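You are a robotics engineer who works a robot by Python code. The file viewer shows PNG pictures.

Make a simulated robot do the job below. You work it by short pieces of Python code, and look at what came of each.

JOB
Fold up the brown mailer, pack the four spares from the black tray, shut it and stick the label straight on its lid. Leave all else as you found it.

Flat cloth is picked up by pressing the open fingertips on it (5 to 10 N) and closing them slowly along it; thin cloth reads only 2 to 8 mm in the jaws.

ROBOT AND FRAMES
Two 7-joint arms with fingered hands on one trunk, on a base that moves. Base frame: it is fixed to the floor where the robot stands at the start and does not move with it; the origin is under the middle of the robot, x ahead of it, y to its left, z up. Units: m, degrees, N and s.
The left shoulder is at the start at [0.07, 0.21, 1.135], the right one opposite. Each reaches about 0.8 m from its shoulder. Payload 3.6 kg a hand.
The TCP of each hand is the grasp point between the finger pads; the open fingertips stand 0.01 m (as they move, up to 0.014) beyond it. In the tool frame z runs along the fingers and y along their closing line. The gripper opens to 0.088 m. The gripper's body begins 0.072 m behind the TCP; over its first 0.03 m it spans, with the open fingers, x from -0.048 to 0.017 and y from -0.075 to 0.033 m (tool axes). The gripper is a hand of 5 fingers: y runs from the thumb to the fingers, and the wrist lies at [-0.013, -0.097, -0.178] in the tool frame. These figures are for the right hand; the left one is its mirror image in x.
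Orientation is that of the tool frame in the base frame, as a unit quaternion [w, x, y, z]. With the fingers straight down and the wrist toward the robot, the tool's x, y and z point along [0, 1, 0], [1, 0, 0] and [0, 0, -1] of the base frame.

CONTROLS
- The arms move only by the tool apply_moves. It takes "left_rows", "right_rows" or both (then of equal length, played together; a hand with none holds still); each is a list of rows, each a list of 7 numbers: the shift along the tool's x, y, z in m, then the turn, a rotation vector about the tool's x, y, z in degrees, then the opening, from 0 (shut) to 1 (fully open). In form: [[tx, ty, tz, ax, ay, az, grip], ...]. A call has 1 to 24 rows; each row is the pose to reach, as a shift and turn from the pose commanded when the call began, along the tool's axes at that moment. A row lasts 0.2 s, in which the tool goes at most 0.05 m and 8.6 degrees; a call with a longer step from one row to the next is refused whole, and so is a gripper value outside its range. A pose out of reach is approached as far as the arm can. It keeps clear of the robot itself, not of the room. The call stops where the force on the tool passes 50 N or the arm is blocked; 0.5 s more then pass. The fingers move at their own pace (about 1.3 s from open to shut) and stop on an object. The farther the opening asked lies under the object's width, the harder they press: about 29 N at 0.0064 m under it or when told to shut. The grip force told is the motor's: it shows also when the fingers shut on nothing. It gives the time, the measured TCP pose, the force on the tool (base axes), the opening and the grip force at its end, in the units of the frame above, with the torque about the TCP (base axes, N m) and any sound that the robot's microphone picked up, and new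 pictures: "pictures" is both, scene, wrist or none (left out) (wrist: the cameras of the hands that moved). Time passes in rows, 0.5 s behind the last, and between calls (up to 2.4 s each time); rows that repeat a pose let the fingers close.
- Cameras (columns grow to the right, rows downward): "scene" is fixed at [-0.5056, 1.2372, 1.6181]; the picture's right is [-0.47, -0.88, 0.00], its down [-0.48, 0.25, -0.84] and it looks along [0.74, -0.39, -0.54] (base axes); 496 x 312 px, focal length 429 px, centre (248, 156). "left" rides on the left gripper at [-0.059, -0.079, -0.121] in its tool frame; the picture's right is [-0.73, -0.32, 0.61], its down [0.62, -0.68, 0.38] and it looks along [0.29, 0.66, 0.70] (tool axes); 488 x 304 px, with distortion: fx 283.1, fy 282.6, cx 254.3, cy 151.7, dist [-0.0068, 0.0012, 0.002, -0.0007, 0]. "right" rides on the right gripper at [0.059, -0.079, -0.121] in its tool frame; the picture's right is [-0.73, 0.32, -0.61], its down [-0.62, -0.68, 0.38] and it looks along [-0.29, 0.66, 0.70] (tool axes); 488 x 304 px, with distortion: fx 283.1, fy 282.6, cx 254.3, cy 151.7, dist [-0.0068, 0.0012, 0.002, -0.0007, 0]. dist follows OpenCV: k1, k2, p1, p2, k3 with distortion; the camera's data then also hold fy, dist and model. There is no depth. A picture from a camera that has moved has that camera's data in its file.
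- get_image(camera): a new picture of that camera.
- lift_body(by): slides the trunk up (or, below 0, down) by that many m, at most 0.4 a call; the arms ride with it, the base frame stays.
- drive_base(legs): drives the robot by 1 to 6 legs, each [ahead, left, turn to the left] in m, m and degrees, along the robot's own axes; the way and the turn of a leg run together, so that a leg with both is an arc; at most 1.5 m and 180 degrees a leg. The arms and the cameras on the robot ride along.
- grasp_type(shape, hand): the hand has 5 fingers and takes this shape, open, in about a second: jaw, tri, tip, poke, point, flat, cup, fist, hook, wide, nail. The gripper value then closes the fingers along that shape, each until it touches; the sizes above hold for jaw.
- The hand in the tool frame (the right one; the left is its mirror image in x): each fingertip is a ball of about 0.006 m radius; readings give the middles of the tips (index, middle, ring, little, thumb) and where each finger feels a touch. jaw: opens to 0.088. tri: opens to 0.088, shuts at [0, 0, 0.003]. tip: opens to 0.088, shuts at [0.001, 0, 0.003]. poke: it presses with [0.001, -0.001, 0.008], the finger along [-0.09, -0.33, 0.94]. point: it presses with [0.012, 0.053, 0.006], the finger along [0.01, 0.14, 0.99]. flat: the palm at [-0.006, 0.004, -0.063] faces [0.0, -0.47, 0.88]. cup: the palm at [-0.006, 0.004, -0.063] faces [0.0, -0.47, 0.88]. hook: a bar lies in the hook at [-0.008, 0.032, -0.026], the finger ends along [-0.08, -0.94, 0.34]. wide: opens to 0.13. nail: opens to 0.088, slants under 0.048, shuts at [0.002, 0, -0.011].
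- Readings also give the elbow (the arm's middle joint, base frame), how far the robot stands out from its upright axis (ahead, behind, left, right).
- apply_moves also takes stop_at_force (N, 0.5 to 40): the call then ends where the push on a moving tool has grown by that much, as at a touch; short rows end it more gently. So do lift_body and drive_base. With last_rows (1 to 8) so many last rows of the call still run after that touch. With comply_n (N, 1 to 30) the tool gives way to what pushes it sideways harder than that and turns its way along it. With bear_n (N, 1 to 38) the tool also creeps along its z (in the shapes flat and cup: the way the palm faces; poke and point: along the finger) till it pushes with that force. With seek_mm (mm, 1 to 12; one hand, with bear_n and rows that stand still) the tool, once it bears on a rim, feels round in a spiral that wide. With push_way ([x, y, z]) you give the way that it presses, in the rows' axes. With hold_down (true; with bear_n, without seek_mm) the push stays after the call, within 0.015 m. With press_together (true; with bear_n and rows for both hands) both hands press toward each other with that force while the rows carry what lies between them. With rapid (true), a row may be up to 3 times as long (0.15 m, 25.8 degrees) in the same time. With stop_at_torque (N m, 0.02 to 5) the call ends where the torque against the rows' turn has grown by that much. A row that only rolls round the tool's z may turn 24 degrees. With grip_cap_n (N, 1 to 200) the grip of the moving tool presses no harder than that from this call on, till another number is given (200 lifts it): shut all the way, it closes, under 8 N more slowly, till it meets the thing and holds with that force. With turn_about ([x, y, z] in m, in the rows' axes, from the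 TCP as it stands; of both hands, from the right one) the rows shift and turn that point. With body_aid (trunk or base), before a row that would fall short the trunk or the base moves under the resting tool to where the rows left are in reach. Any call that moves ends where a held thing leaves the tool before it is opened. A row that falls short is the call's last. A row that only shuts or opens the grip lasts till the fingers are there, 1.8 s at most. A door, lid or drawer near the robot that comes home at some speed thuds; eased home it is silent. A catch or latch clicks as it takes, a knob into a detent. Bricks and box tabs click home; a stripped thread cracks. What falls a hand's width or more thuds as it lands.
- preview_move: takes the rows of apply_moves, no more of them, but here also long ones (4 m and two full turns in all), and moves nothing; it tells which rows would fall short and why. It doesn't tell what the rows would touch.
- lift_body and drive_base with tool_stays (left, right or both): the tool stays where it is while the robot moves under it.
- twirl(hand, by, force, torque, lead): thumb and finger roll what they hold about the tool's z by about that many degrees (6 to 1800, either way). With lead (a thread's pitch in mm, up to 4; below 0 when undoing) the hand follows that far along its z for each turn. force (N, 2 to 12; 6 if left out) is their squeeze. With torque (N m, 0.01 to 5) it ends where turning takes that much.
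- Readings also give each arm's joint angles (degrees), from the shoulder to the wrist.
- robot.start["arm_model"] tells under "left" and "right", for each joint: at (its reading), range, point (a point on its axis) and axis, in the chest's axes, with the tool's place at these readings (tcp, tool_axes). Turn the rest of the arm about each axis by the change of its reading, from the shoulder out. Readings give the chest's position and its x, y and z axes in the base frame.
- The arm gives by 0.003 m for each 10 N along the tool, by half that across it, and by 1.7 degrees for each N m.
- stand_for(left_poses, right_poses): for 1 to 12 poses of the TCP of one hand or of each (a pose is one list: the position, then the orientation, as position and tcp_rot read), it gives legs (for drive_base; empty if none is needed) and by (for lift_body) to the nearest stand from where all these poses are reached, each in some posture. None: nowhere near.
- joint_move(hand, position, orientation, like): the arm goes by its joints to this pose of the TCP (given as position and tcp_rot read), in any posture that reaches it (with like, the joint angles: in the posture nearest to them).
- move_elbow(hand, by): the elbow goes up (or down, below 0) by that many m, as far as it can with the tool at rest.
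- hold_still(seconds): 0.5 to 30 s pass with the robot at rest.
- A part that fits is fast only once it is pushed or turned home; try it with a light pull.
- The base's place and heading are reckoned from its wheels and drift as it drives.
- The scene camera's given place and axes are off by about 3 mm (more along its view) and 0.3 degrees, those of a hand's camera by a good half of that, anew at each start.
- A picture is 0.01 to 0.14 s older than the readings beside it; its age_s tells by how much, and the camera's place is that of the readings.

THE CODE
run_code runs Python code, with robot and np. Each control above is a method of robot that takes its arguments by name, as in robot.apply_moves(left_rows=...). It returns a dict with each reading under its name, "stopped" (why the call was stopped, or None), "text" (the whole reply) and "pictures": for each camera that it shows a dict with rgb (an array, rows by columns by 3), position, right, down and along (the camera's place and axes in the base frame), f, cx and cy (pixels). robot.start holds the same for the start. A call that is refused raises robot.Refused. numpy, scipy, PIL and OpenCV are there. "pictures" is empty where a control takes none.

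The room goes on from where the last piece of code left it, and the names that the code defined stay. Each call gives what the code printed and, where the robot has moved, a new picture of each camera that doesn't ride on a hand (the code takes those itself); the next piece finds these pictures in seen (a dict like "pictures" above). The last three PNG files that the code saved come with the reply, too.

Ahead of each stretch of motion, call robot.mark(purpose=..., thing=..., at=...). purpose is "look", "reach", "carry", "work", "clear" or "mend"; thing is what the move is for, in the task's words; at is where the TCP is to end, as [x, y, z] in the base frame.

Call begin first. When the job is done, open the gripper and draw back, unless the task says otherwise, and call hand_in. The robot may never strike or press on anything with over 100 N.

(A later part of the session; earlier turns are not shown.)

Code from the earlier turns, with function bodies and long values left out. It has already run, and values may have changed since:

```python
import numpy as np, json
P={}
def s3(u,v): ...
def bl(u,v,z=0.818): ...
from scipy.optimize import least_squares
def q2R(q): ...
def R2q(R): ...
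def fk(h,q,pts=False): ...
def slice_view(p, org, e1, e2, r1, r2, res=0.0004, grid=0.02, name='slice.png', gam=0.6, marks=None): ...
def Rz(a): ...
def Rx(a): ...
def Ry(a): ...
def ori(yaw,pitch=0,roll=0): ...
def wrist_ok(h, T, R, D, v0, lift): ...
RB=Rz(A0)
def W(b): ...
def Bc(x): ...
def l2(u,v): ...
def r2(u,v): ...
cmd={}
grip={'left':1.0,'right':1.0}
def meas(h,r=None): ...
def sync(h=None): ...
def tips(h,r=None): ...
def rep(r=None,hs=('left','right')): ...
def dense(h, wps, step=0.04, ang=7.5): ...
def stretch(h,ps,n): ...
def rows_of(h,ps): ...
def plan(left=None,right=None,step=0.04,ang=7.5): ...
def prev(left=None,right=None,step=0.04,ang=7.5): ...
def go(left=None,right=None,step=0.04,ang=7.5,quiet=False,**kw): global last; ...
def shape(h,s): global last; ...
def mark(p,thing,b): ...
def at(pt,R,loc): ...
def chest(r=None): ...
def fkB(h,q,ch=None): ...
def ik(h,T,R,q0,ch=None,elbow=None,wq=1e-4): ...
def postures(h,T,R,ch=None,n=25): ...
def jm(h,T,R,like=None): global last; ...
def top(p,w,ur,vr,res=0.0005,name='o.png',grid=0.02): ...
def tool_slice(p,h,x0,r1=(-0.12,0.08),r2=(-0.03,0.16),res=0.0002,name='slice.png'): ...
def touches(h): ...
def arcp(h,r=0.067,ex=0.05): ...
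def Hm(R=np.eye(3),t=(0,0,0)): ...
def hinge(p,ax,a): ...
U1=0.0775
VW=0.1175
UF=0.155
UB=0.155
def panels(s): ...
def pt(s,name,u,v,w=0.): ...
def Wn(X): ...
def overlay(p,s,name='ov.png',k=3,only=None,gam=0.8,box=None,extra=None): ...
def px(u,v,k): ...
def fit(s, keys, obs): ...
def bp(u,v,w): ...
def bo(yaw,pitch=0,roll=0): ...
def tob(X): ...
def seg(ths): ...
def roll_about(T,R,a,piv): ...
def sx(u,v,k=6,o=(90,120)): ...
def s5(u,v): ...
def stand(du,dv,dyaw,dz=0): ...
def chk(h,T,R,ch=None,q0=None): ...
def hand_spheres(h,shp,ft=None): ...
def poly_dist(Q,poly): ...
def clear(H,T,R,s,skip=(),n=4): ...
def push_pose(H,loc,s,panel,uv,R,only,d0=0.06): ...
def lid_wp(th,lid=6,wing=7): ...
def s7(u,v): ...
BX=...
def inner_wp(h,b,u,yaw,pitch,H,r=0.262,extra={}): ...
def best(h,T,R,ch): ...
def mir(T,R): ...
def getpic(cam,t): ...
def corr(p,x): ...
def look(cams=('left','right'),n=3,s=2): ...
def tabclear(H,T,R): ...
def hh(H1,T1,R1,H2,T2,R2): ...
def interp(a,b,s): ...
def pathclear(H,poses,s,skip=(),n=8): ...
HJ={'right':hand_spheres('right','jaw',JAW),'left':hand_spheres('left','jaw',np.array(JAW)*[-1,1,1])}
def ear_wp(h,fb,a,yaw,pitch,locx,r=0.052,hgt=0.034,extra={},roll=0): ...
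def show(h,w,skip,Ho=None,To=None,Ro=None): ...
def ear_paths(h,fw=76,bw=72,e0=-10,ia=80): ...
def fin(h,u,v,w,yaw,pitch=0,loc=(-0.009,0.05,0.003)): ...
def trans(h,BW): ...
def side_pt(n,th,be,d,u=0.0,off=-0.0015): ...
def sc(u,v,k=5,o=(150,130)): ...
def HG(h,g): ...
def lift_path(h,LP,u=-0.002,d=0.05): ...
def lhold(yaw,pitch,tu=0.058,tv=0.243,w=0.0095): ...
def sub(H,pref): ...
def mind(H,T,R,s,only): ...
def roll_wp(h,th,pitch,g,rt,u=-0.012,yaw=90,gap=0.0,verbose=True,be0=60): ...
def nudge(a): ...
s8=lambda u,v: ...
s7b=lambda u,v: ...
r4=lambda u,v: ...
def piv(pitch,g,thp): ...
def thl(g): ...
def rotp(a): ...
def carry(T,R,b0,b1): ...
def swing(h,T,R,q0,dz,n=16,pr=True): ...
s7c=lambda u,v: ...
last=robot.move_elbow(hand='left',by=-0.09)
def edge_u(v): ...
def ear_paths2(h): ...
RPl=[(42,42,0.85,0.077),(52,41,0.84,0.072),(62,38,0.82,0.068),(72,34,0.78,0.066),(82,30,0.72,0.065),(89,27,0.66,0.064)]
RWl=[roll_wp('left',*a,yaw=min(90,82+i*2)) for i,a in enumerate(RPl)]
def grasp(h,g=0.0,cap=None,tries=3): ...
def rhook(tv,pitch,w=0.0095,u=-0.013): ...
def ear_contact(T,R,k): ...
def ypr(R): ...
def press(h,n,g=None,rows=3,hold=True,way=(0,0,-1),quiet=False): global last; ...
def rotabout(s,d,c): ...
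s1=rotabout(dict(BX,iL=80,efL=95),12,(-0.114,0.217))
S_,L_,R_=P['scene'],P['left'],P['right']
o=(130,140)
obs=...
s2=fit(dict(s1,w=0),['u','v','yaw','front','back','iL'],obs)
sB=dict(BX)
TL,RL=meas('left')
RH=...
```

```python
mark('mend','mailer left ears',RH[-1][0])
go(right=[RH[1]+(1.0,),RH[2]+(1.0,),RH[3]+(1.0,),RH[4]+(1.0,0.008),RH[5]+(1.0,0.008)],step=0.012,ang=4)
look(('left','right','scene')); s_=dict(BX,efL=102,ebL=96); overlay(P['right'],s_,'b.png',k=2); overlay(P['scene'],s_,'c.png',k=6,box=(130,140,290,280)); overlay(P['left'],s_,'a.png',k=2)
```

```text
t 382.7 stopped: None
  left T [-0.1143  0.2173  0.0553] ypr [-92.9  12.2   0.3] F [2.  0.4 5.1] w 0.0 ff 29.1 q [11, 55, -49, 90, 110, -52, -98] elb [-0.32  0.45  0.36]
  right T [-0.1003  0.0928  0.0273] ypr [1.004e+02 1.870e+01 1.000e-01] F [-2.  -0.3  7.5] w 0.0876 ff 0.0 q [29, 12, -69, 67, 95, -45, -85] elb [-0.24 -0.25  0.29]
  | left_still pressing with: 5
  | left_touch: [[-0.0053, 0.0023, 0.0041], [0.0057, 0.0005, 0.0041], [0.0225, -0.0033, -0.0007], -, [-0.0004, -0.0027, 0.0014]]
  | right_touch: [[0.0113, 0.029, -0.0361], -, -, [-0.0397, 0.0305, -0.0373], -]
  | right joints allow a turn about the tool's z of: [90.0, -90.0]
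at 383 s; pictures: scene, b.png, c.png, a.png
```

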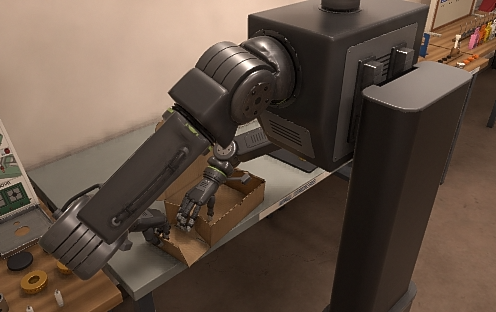

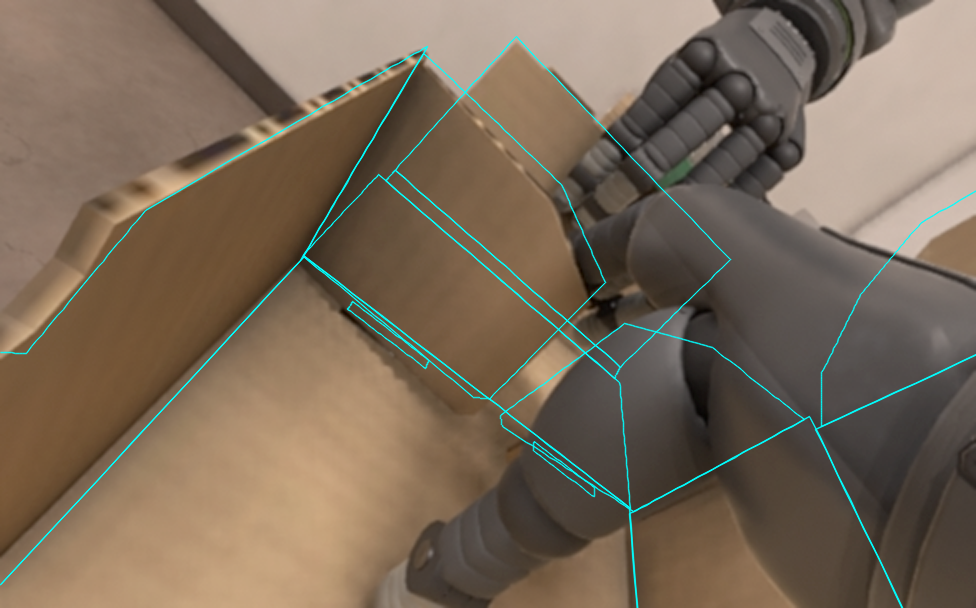

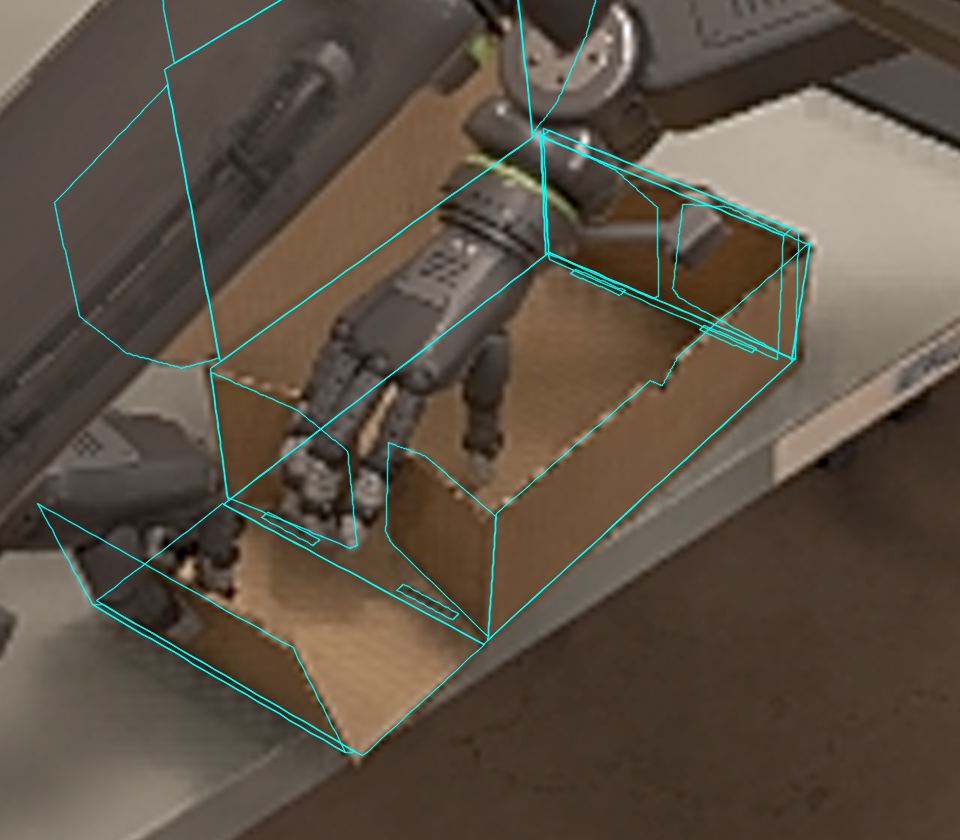

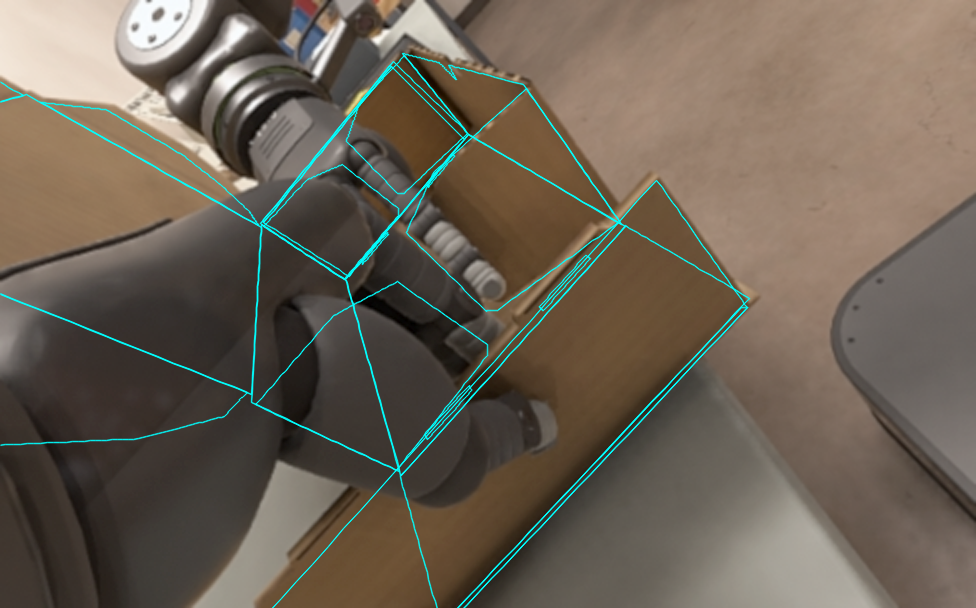

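```python
press('right',16,1.0)
TL,RL=meas('left'); pinch=TL+RL@np.array([0,0,0.003]); print('pinch',tob(pinch))
r=least_squares(lambda x:side_pt('L',0,x[0],x[1]*0.001,u=x[2]*0.001)-pinch,[80,50,0]); be0,d0,u0=r.x[0],r.x[1]*0.001,r.x[2]*0.001; print(be0,d0,u0)
Mb=Rz(BX['yaw'])
def Lp(th,be,p):
    R=Mb@Rx(12-p)@Mb.T@RL
    return at(side_pt('L',th,be,d0,u=u0),R,[0,0,0.003]),R
LP3=[(4,80,12),(10,78,11),(18,75,10),(30,68,9),(42,61,7),(50,56,4)]
TR,RR=meas('right')
for th,be,p in LP3+[(66,48,-2),(78,44,-10),(87,42,-15)]:
    T,R=Lp(th,be,p); s=dict(BX,oL=th,iL=be)
    print(th,tob(T).round(3),hh(HG('left',0.0),T,R,HJ['right'],TR,RR),mind(HJ['right'],TR,RR,s,('oL','iL','sL'))[:3],mind(HG('left',0.0),T,R,s,('lid','wL','tuck'))[:3])
prev(left=[Lp(*x) for x in LP3+[(66,48,-2),(78,44,-10),(87,42,-15)]],step=0.012)
```

```text
t 384.3 stopped: None
  right T [-0.0994  0.0944  0.0257] ypr [100.5  17.7   0.6] F [-0.3  0.4 13.1] w 0.0875 ff 0.1 q [30, 12, -70, 66, 94, -45, -84] elb [-0.23 -0.25  0.29]
  | left_mean force: [1.71, -0.18, 4.49]
  | left_still pressing with: 5
  | left_touch: [[-0.0065, 0.0013, 0.0039], [0.0063, -0.0007, 0.0039], [0.0219, -0.0041, -0.0004], -, [-0.0012, -0.0025, 0.001]]
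  | right_mean force: [-1.88, 0.34, 11.33]
  | right_still pressing with: 16
  | right_touch: [[0.01, 0.0275, -0.0378], -, -, [-0.0425, 0.029, -0.0421], [0.0035, -0.0567, 0.0056]]
  | right joints allow a turn about the tool's z of: [90.0, -80.0]
pinch [-0.00565456  0.21147882  0.05246832]
82.14833214308062 0.04550032181995684 -0.005654558471129369
4 [-0.006  0.21   0.061] (0.0437, 'f1_0.6', 'f1_0.6') (0.0277, 'oL', 'f1_1.0') (0.0492, 'wL', 'palm')
10 [-0.006  0.206  0.07 ] (0.0422, 'f1_0.6', 'f1_0.5') (0.0255, 'oL', 'f1_1.0') (0.0459, 'wL', 'palm')
18 [-0.006  0.198  0.081] (0.0398, 'f1_0.6', 'f1_0.5') (0.0221, 'oL', 'f1_1.0') (0.0439, 'wL', 'palm')
30 [-0.006  0.187  0.097] (0.0381, 'f1_0.9', 'f1_0.5') (0.016, 'oL', 'f1_1.0') (0.0428, 'wL', 'palm')
42 [-0.006  0.172  0.11 ] (0.0346, 'f1_1.0', 'f1_0.5') (0.0089, 'oL', 'f1_1.0') (0.04, 'wL', 'palm')
50 [-0.006  0.161  0.117] (0.0318, 'f1_1.0', 'f1_0.4') (0.0038, 'oL', 'f1_1.0') (0.0369, 'wL', 'palm')
66 [-0.006  0.135  0.126] (0.0244, 'f1_1.0', 'f1_0.2') (-0.006, 'oL', 'f0_1.0') (0.0372, 'wL', 'palm')
78 [-0.006  0.112  0.129] (0.0152, 'f1_0.9', 'palm') (-0.0066, 'oL', 'f1_0.8') (0.0365, 'lid', 'flange')
87 [-0.006  0.094  0.127] (0.0043, 'f1_1.0', 'palm') (-0.0068, 'oL', 'f1_0.5') (0.0256, 'tuck', 'wrist')
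17 rows; every row is in reach
left fingertips at the last pose, as now bent (base frame): [[0.327, 0.953, 0.94], [0.339, 0.958, 0.94], [0.354, 0.963, 0.943], [0.367, 0.965, 0.951], [0.329, 0.963, 0.945]]
at 384 s; pictures: scene
```

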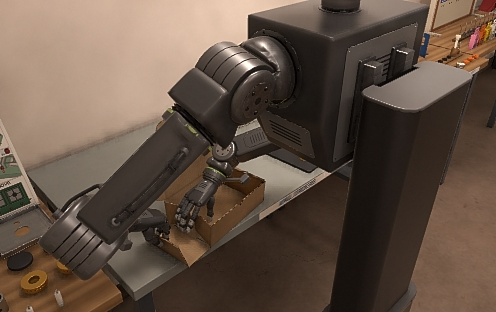

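```python
W3=[Lp(*x)+(0.0,) for x in LP3]
mark('work','mailer left wall',W3[-1][0])
go(left=W3,step=0.008,ang=3,stop_at_force=14)
look(('left','right','scene')); s_=dict(BX,efL=105,ebL=100,oL=50,iL=56); overlay(P['right'],s_,'b.png',k=2); overlay(P['scene'],s_,'c.png',k=6,box=(130,140,290,280)); overlay(P['left'],s_,'a.png',k=2)
```

```text
t 388.3 stopped: None
  left T [-0.1048  0.1702  0.114 ] ypr [-91.9   4.6  -2.2] F [-3.4  0.3 -1.6] w 0.0 ff 28.2 q [20, 57, -54, 106, 91, -52, -66] elb [-0.3   0.46  0.38]
  right T [-0.0981  0.0929  0.0243] ypr [100.3  17.2   0.8] F [ 1.  -2.3 16.1] w 0.08 ff 0.1 q [30, 12, -70, 66, 94, -45, -83] elb [-0.23 -0.25  0.29]
  | left_touch: [[-0.0058, 0.0017, 0.003], [0.0101, -0.0022, 0.0022], [0.0222, -0.0024, -0.0011], [0.0351, -0.0023, -0.0119], [-0.0002, -0.002, 0.0019]]
  | right_still pressing with: 16
  | right_touch: [[0.0105, 0.0278, -0.0396], -, -, [-0.0417, 0.0253, -0.0429], [0.0027, -0.0563, 0.0054]]
  | left joints allow a turn about the tool's z of: [190.0, -110.0]
at 389 s; pictures: scene, b.png, c.png, a.png
```

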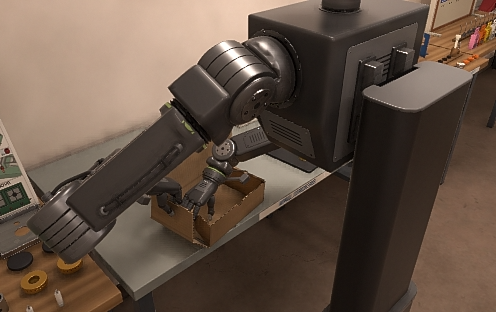

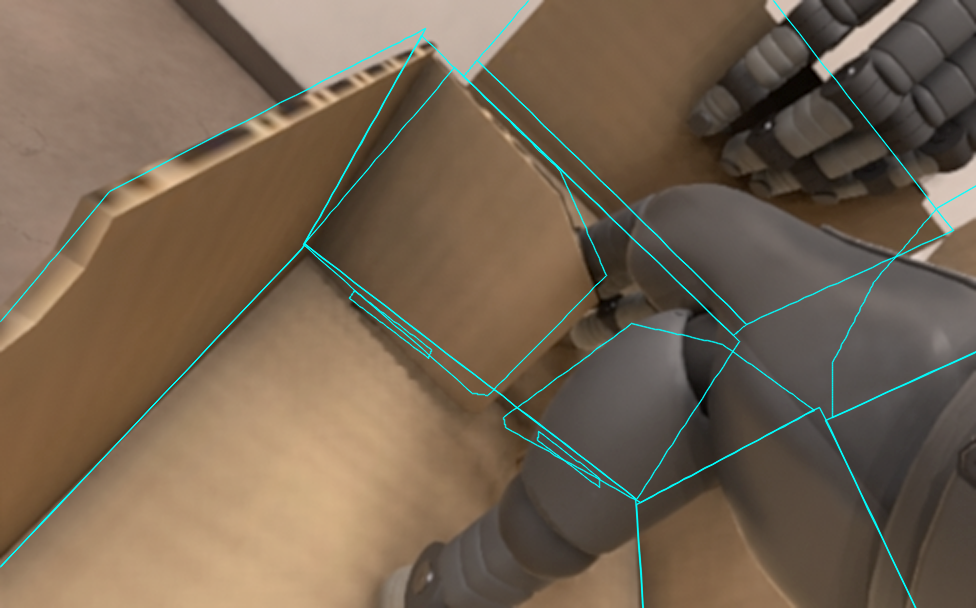

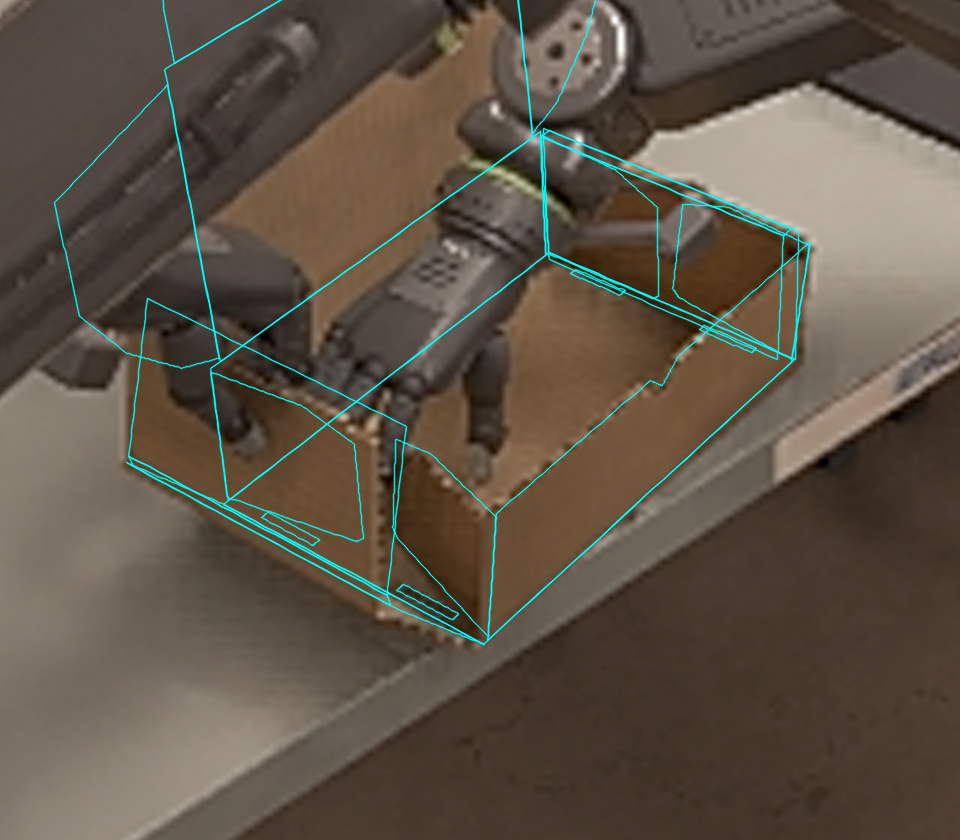

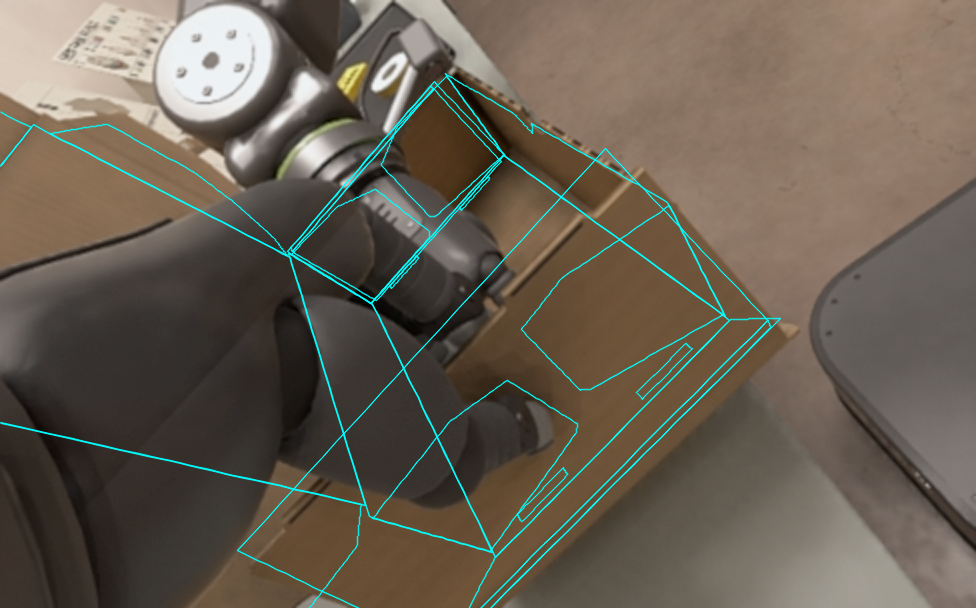

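```python
def rel(h,rows,n=None,hold=False,way=(0,0,-1),quiet=False,**kw):
    global last
    if n: kw.update(bear_n=n,push_way=[float(x) for x in meas(h)[1].T@np.array(way,float)])
    if hold: kw['hold_down']=True
    last=robot.apply_moves(**{h+'_rows':[[float(x) for x in r] for r in rows]},**kw)
    T,R=meas(h); F=np.array(last[h+'_ft_force'])@RB; Ft=R.T@F
    cmd[h]=(T-R@(Ft*np.array([0.00015,0.00015,0.0003])),R); grip[h]=rows[-1][6]
    if not quiet: rep(last)
    return last
mark('work','mailer floor (hold down)',meas('right')[0]+meas('right')[1]@np.array([0,-0.02,0]))
gs=[0.91,0.82,0.73,0.64,0.55,0.55]
rel('right',[[0,-0.045*(1-g),0,0,0,0,g] for g in gs],n=16,hold=True)
print('R tips',tob(tips('right')).round(3).tolist())
look(('left','right','scene')); s_=dict(BX,efL=120,ebL=115,oL=47,iL=50); overlay(P['right'],s_,'b.png',k=2); overlay(P['scene'],s_,'c.png',k=6,box=(130,140,290,280)); overlay(P['left'],s_,'a.png',k=2)
```

```text
t 390.8 stopped: None
  left T [-0.1034  0.1698  0.1143] ypr [-92.1   4.6  -2.3] F [-2.7  0.9 -2.3] w 0.0 ff 28.5 q [20, 57, -54, 106, 91, -52, -66] elb [-0.3   0.45  0.38]
  right T [-0.0959  0.0711  0.0231] ypr [100.5  17.8   0.6] F [ 1.9 -3.2 11.5] w 0.0625 ff 5.1 q [29, 14, -68, 67, 96, -47, -86] elb [-0.24 -0.26  0.29]
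  | left_touch: [[-0.0061, 0.0015, 0.0035], [0.0087, -0.0007, 0.0013], [0.0214, -0.0029, -0.0011], [0.0349, -0.0032, -0.0106], [0.0003, -0.0029, 0.0019]]
  | right_still pressing with: 16
  | right_touch: [[0.0117, 0.0299, -0.0369], -, -, [-0.0424, 0.0253, -0.0398], [0.002, -0.0352, 0.0101]]
  | right joints allow a turn about the tool's z of: [30.0, -110.0]
R tips [[-0.019, 0.103, 0.032], [-0.005, 0.103, 0.031], [0.009, 0.1, 0.034], [0.022, 0.102, 0.048], [-0.013, 0.036, 0.011]]
at 391 s; pictures: scene, b.png, c.png, a.png
```

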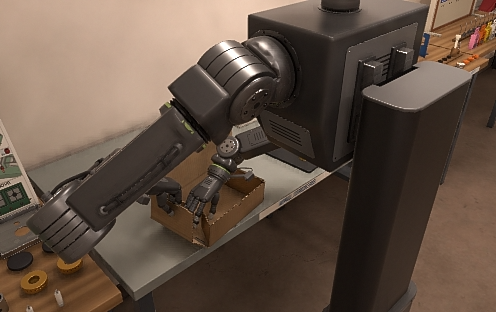

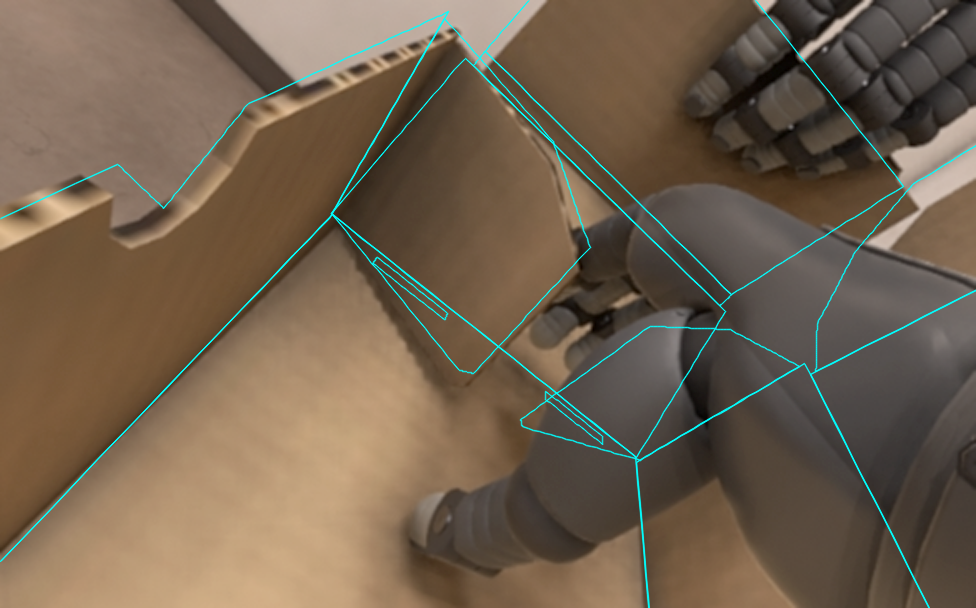

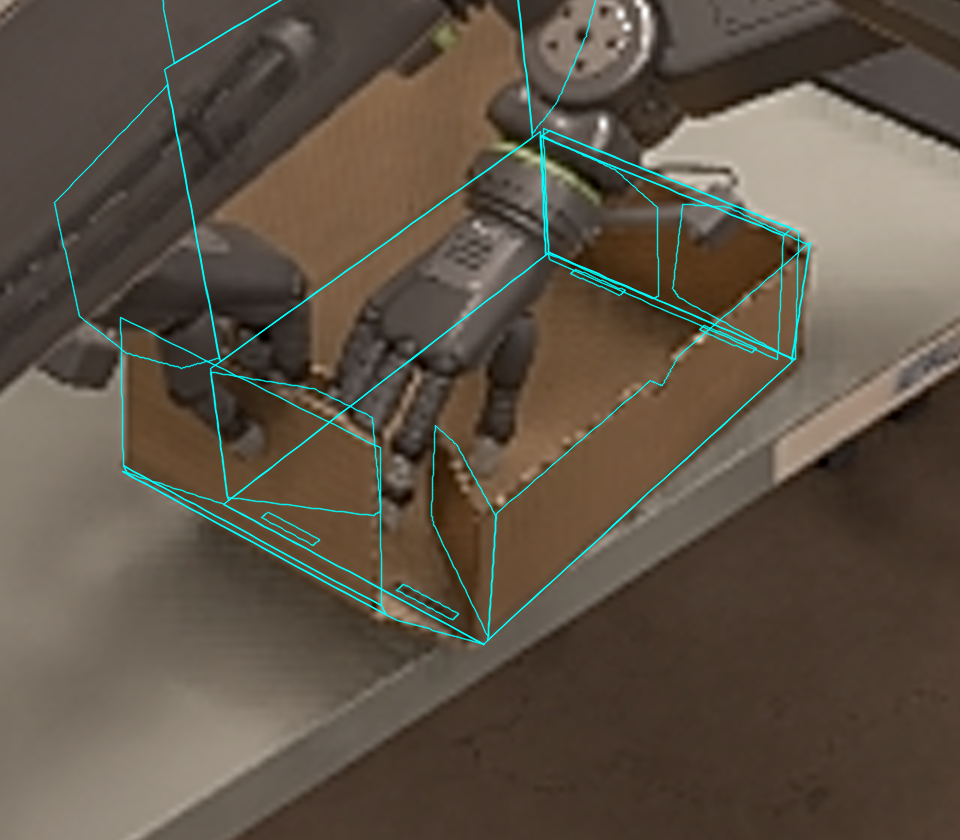

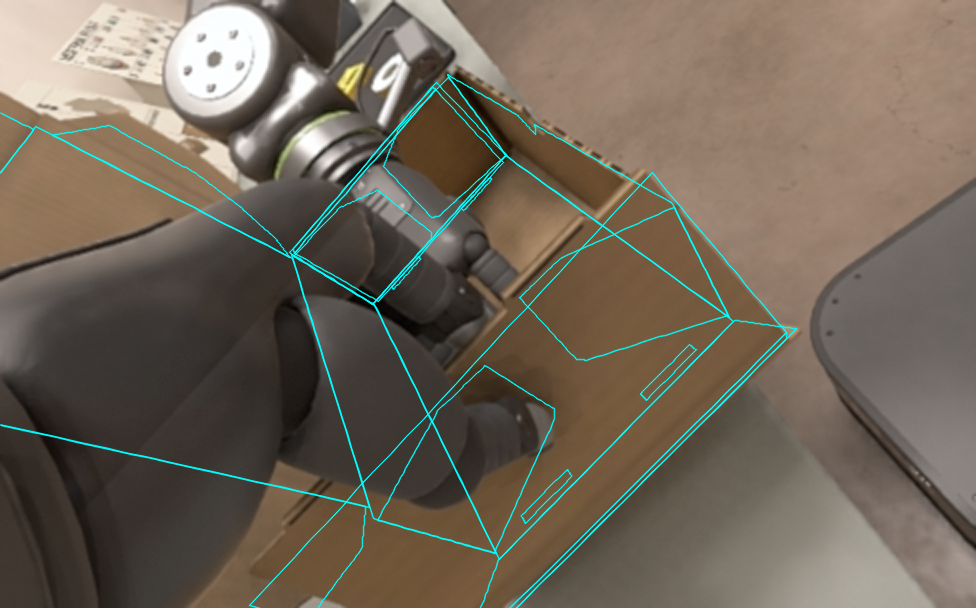

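```python
TLn,RLn=meas('left'); pinch=TLn+RLn@np.array([0,0,0.003])
r=least_squares(lambda x:side_pt('L',47,x[0],x[1]*0.001,u=x[2]*0.001)-pinch,[52,50,0]); be0,d0,u0=r.x[0],r.x[1]*0.001,r.x[2]*0.001; print(be0,d0,u0)
u0=-0.004
LP4=[(56,53,1),(66,48,-3),(78,44,-9),(87,42,-13)]; LP5=[(76,47,-9),(64,54,-5),(52,62,-2),(47,68,-1)]
TR,RR=meas('right'); HRn=HG('right',0.68)
for th,be,p in LP4+LP5:
    T,R=Lp(th,be,p); s=dict(BX,oL=th,iL=be)
    print(th,tob(T).round(3),hh(HG('left',0.0),T,R,HRn,TR,RR),mind(HRn,TR,RR,s,('oL','iL','sL'))[:3],mind(HG('left',0.0),T,R,s,('lid','wL','tuck'))[:3])
W4=[Lp(*x)+(0.0,) for x in LP4]; W5=[Lp(*x)+(0.0,) for x in LP5]
mark('work','mailer left wall',W4[-1][0])
go(left=W4,step=0.008,ang=3,stop_at_force=12)
look(('left','right','scene')); s_=dict(BX,efL=120,ebL=115,oL=86,iL=42); overlay(P['right'],s_,'b.png',k=2); overlay(P['scene'],s_,'c.png',k=6,box=(130,140,290,280)); overlay(P['left'],s_,'a.png',k=2)
```

```text
60.18471209035072 0.04605191706466815 -0.003552224944981114
56 [-0.004  0.152  0.122] (0.0522, 'f1_0.9', 'f1_0.2') (0.024, 'oL', 'f1_1.0') (0.0353, 'wL', 'palm')
66 [-0.004  0.135  0.127] (0.0437, 'f1_0.9', 'f1_0.1') (0.0219, 'oL', 'f1_1.0') (0.0357, 'wL', 'palm')
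78 [-0.004  0.112  0.129] (0.0299, 'f1_0.9', 'f1_0.0') (0.0182, 'oL', 'f1_1.0') (0.0356, 'wL', 'flange')
87 [-0.004  0.094  0.127] (0.0185, 'f2_0.9', 'palm') (0.0141, 'oL', 'f1_0.9') (0.0269, 'tuck', 'wrist')
76 [-0.004  0.114  0.128] (0.0303, 'f1_0.9', 'f1_0.0') (0.0189, 'oL', 'f1_1.0') (0.0353, 'wL', 'flange')
64 [-0.004  0.134  0.124] (0.0409, 'f1_0.8', 'f1_0.1') (0.0224, 'oL', 'f1_1.0') (0.0353, 'wL', 'palm')
52 [-0.004  0.152  0.117] (0.048, 'f1_0.8', 'f1_0.2') (0.0246, 'oL', 'f1_1.0') (0.0347, 'wL', 'palm')
47 [-0.004  0.157  0.112] (0.0485, 'f1_0.8', 'f1_0.2') (0.0252, 'oL', 'f1_1.0') (0.034, 'wL', 'flange')
t 394.4 stopped: None
  left T [-0.0907  0.1029  0.1267] ypr [-91.  -12.4  -6.1] F [-6.7  1.8  2.5] w 0.0 ff 29.2 q [34, 41, -63, 106, 67, -70, -36] elb [-0.23  0.39  0.35]
  right T [-0.0956  0.0728  0.0169] ypr [100.5  18.3   0.7] F [ 0.9 -3.5 15.7] w 0.0365 ff 0.7 q [28, 13, -68, 64, 97, -47, -88] elb [-0.24 -0.25  0.29]
  | left_touch: [[-0.006, 0.0008, 0.0024], [0.0094, -0.0007, 0.0018], [0.0237, -0.0028, -0.0013], [0.0348, -0.0022, -0.0122], [-0.0001, -0.003, 0.0024]]
  | right_still pressing with: 16
  | right_touch: [[0.0134, 0.0266, -0.0442], -, -, [-0.0425, 0.023, -0.0453], [0.0018, -0.0172, 0.0092]]
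  | left joints allow a turn about the tool's z of: [120.0, -60.0]
at 394 s; pictures: scene, b.png, c.png, a.png
```

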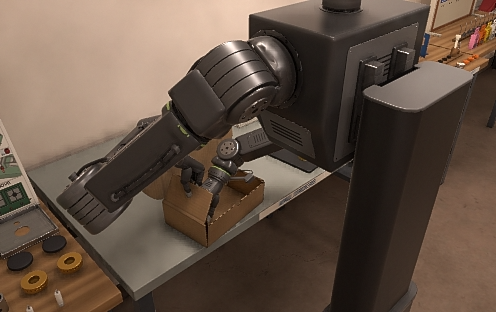

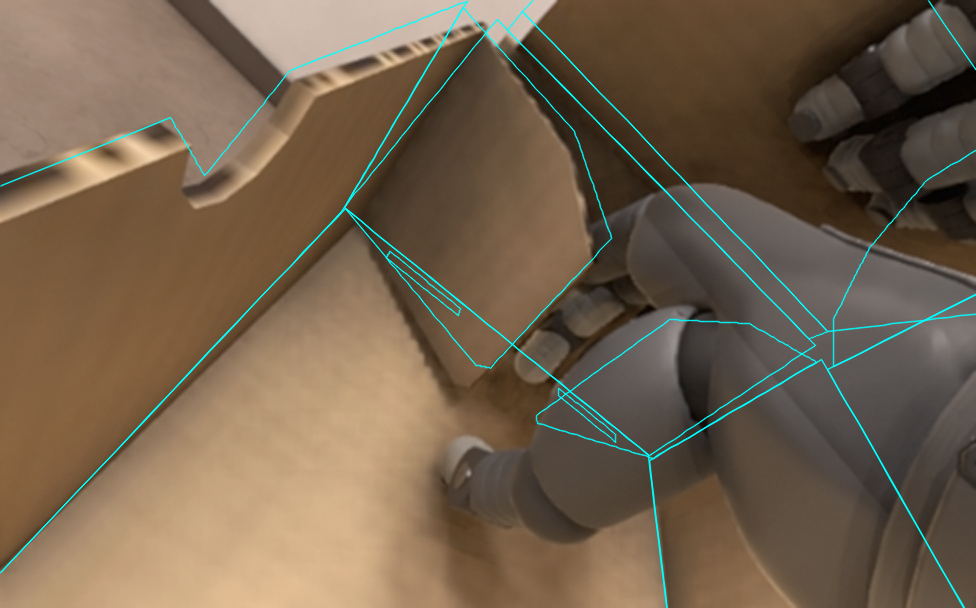

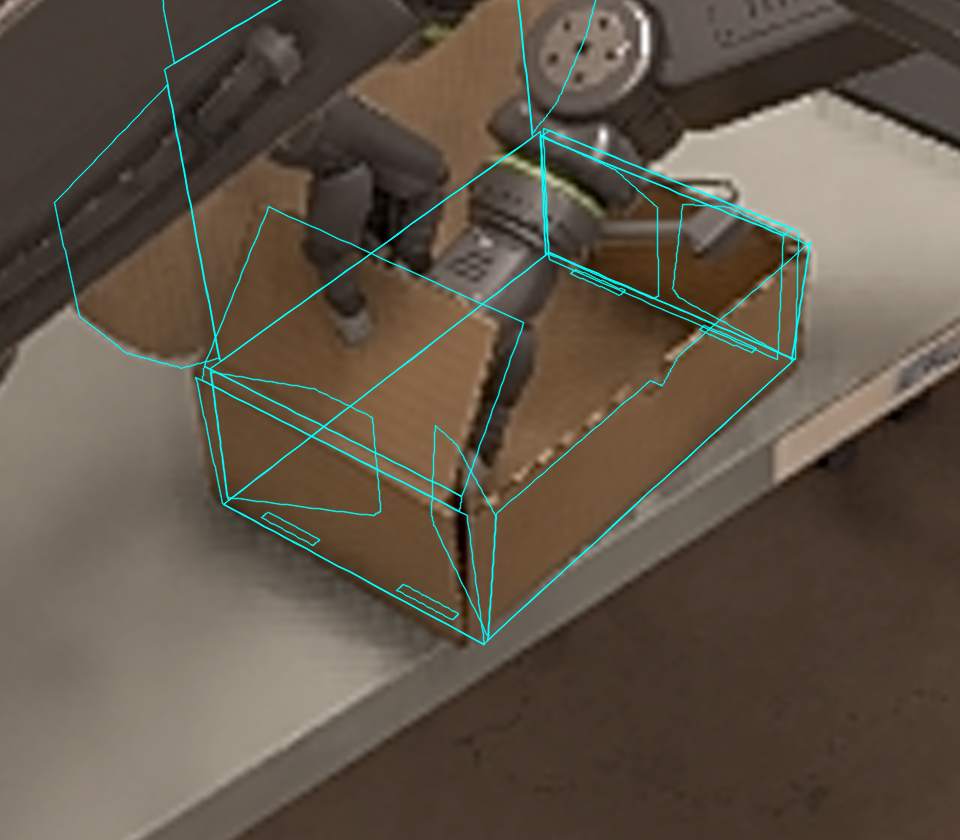

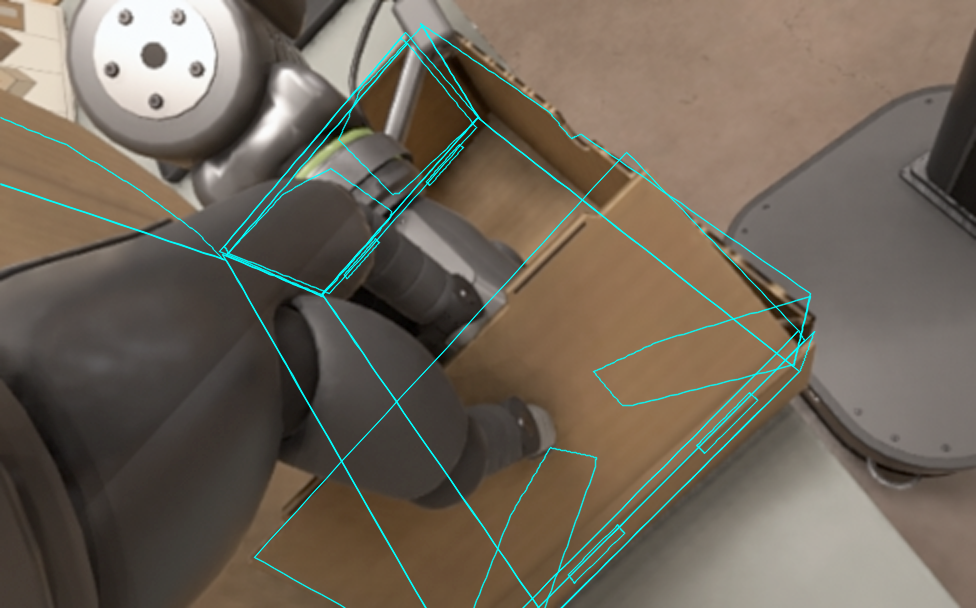

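```python
go(left=W5,step=0.012,ang=4)
look(('left','right','scene')); s_=dict(BX,efL=125,ebL=120,oL=45,iL=62); overlay(P['right'],s_,'b.png',k=2); overlay(P['scene'],s_,'c.png',k=6,box=(130,140,290,280)); overlay(P['left'],s_,'a.png',k=2)
print(RPl)
print([ (tob(p[0]).round(3).tolist(),ypr(p[1]).round(0).tolist(),p[2:]) for p in RWl])
```

```text
t 396.5 stopped: None
  left T [-0.0995  0.1656  0.1117] ypr [-92.   -0.2  -3.2] F [1.8 3.4 1.8] w 0.0 ff 29.3 q [23, 55, -56, 106, 84, -55, -59] elb [-0.28  0.45  0.38]
  right T [-0.0951  0.073   0.0172] ypr [100.5  18.3   0.7] F [ 1.  -4.4 15.2] w 0.0367 ff 0.5 q [28, 13, -68, 64, 96, -47, -88] elb [-0.24 -0.25  0.29]
  | left_touch: [[-0.006, 0.0008, 0.0029], [0.0096, -0.002, 0.0024], [0.0224, -0.0025, -0.0009], [0.0358, -0.0033, -0.0104], [0.0011, -0.004, 0.0022]]
  | right_still pressing with: 16
  | right_touch: [[0.0134, 0.0264, -0.0438], -, -, [-0.0435, 0.023, -0.0456], [0.0034, -0.0164, 0.0086]]
  | left joints allow a turn about the tool's z of: [180.0, -100.0]
[(42, 42, 0.85, 0.077), (52, 41, 0.84, 0.072), (62, 38, 0.82, 0.068), (72, 34, 0.78, 0.066), (82, 30, 0.72, 0.065), (89, 27, 0.66, 0.064)]
[([-0.025, 0.163, 0.079], [-85.0, 42.0, 0.0], (0.85,)), ([-0.029, 0.151, 0.085], [-87.0, 41.0, 0.0], (0.84,)), ([-0.032, 0.14, 0.087], [-89.0, 38.0, -0.0], (0.82,)), ([-0.036, 0.129, 0.089], [-91.0, 34.0, -0.0], (0.78,)), ([-0.039, 0.119, 0.089], [-93.0, 30.0, 0.0], (0.72,)), ([-0.041, 0.113, 0.088], [-93.0, 27.0, 0.0], (0.66,))]
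at 396 s; pictures: scene, b.png, c.png, a.png
```

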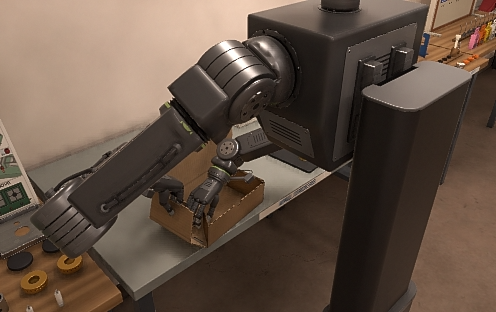

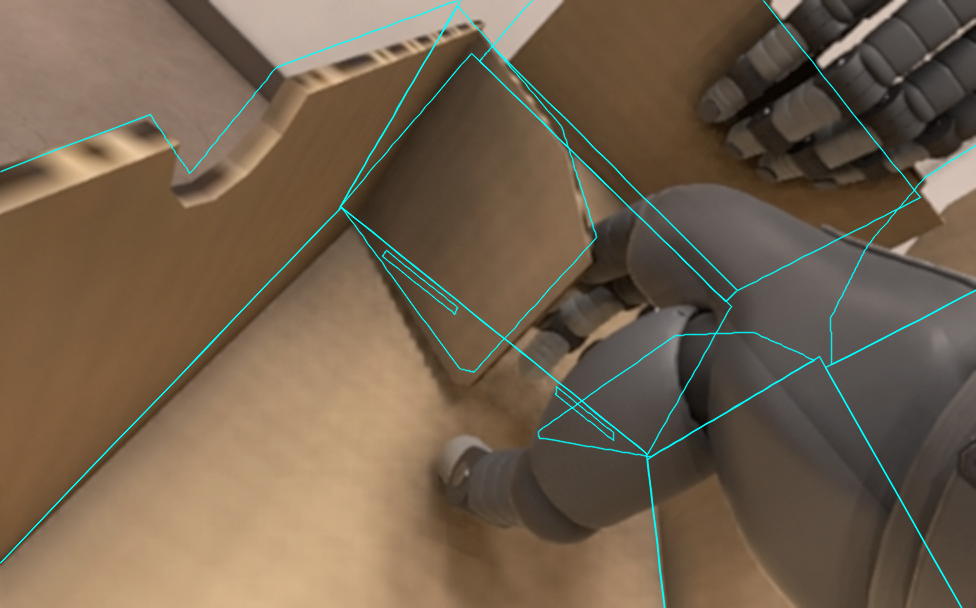

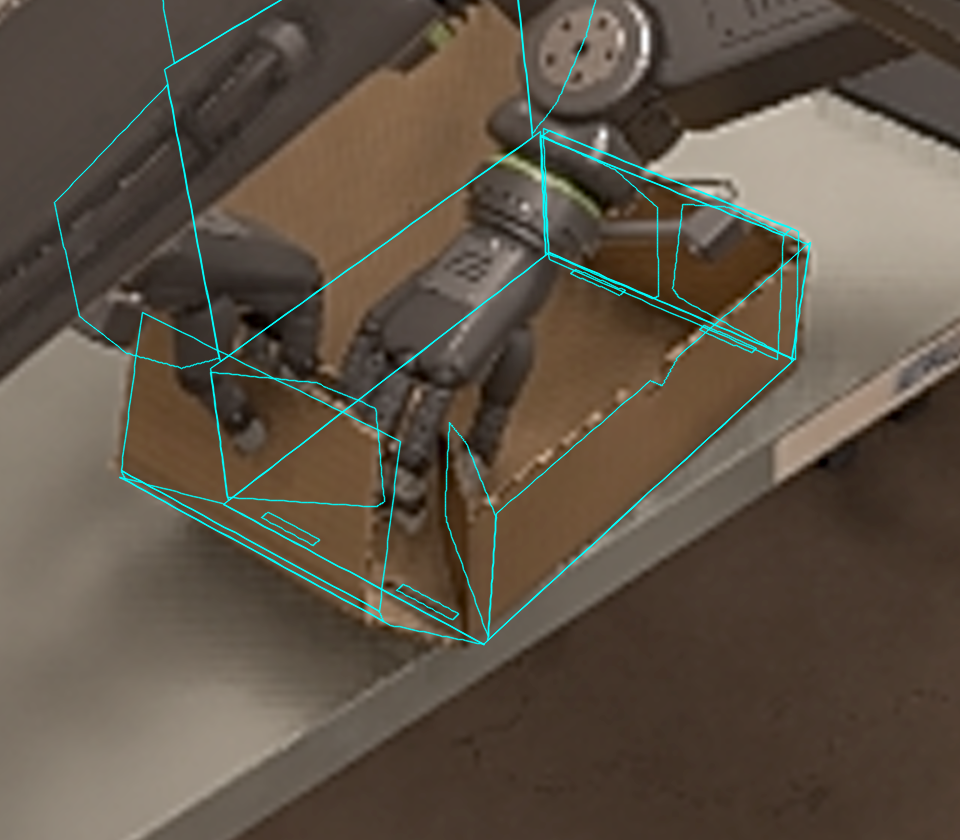

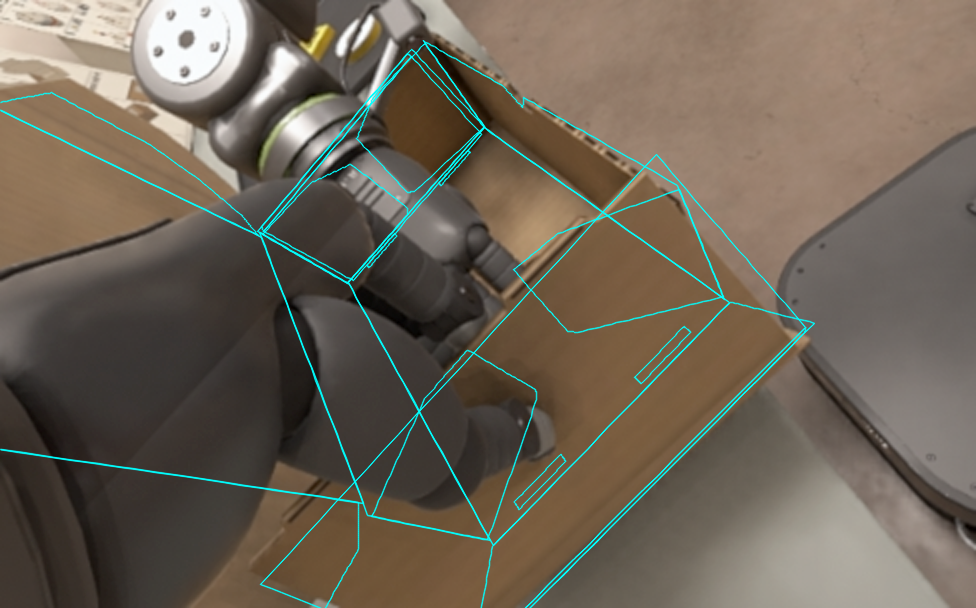

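```python
S_,L_,R_=P['scene'],P['left'],P['right']; o=(130,140)
obs=[(S_,sc(490,503,6,o),'front',(-UF,VW)),(S_,sc(812,246,6,o),'front',(-UF,-VW)),(S_,sc(803,366,6,o),'front',(-U1,-VW,-0.003)),
(S_,sc(372,618,6,o),'oL',(-0.078,0.1985)),(S_,sc(117,462,6,o),'oL',(0.078,0.1985)),(S_,sc(381,440,6,o),'iL',(-0.072,0.2815)),
(L_,px(808,342,2),'oL',(-0.078,0.1985)),(L_,px(645,172,2),'iL',(-0.072,0.2815)),
(R_,px(352,228,2),'base',(-U1+0.002,VW)),(R_,px(30,545,2),'base',(-U1+0.002,0.1),(-U1+0.002,0.0)),(R_,px(483,24,2),'front',(-UF,VW,-0.0015)),(R_,px(190,206,2),'front',(-UF+0.0105,0.0))]
s2=fit(dict(BX,oL=45,iL=62),['u','v','yaw','front','oL','iL'],obs)
overlay(P['right'],s2,'b.png',k=2); overlay(P['scene'],s2,'c.png',k=6,box=(130,140,290,280)); overlay(P['left'],s2,'a.png',k=2)
```

```text
{'u': -0.0706, 'v': 0.0024, 'yaw': 8.1285, 'front': 86.845, 'oL': 40.7398, 'iL': 67.6336} res [-0.5 -0.6  0.6 -1.4  1.2 -0.2  1.5  1.3  0.8  1.5  2.3  0.4 -3.2 -0.6
 -1.1  3.5 -3.  -1.  -1.7 -2.3 -3.2  1.8 -0. ]
at 396 s; pictures: b.png, c.png, a.png
```

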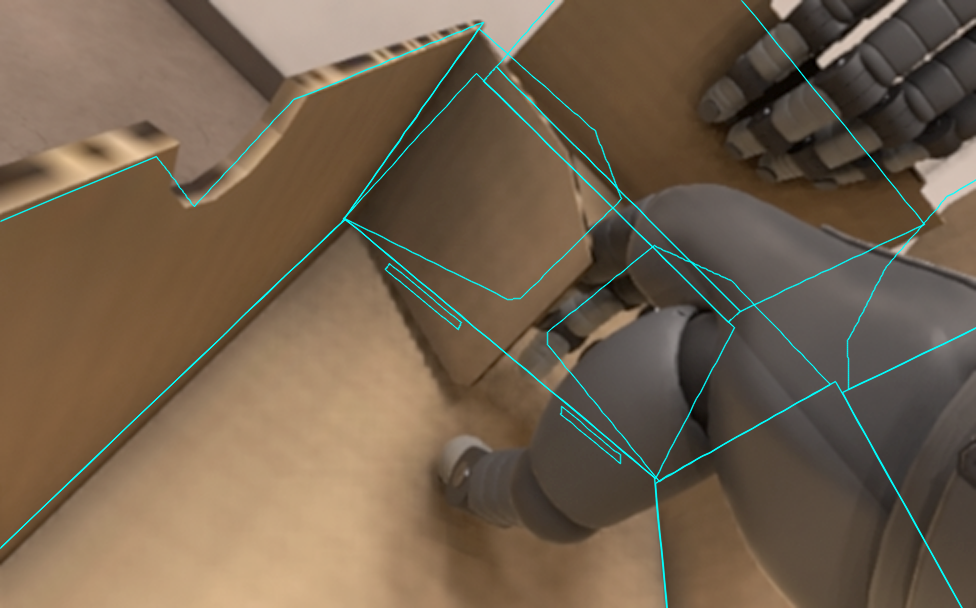

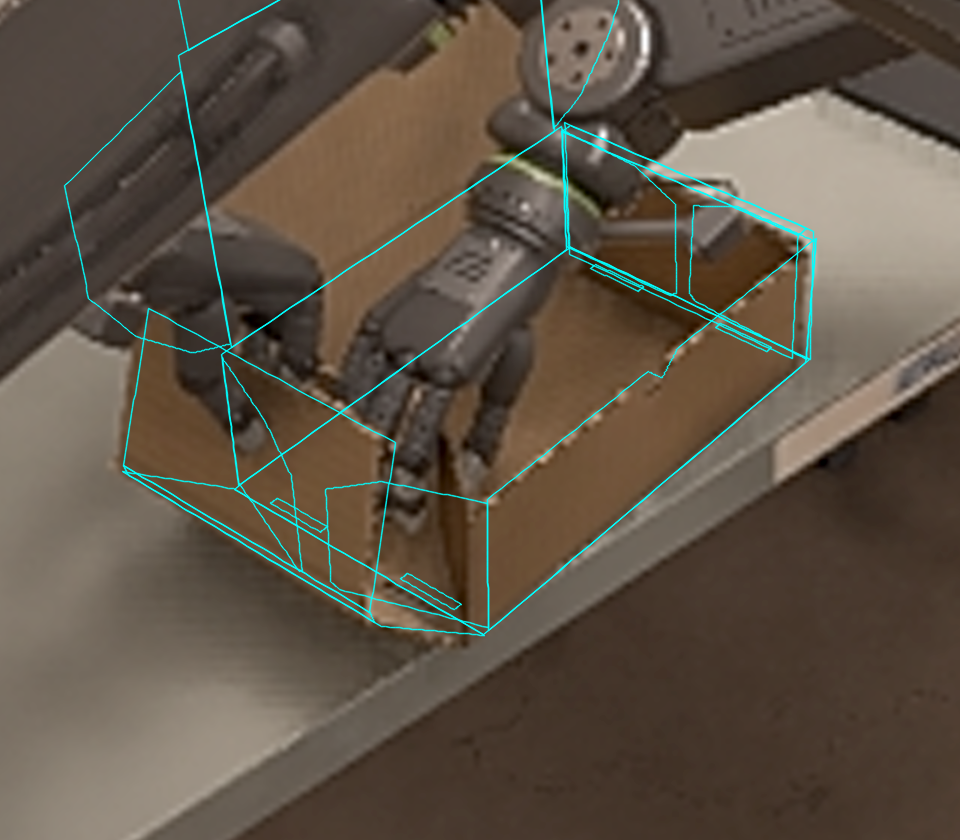

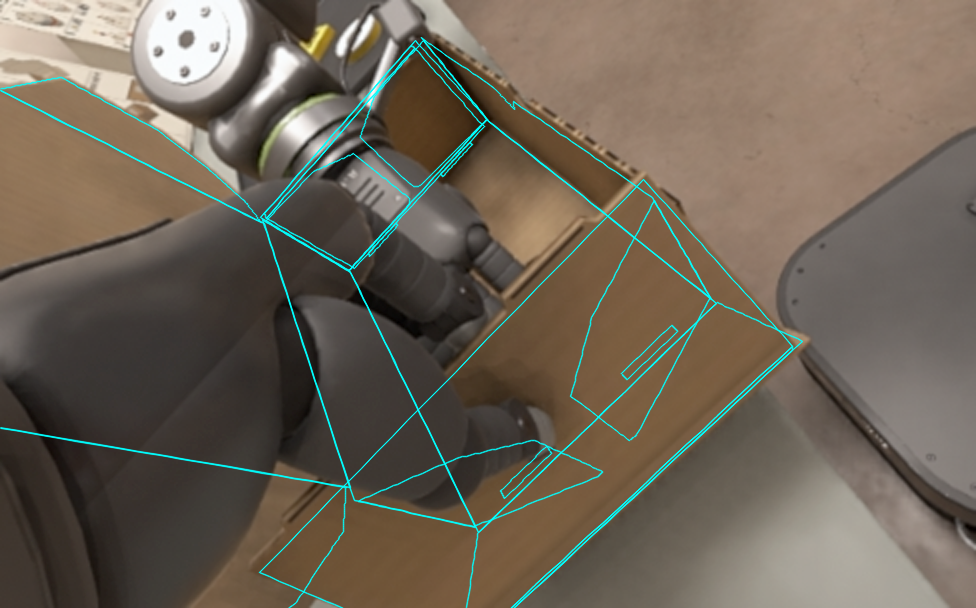

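```python
overlay(P['scene'],None,'c.png',k=9,box=(140,165,280,260),gam=0.7)
overlay(P['right'],None,'b.png',k=3,box=(0,0,330,304),gam=0.7)
```

```text
at 396 s; pictures: c.png, b.png
```

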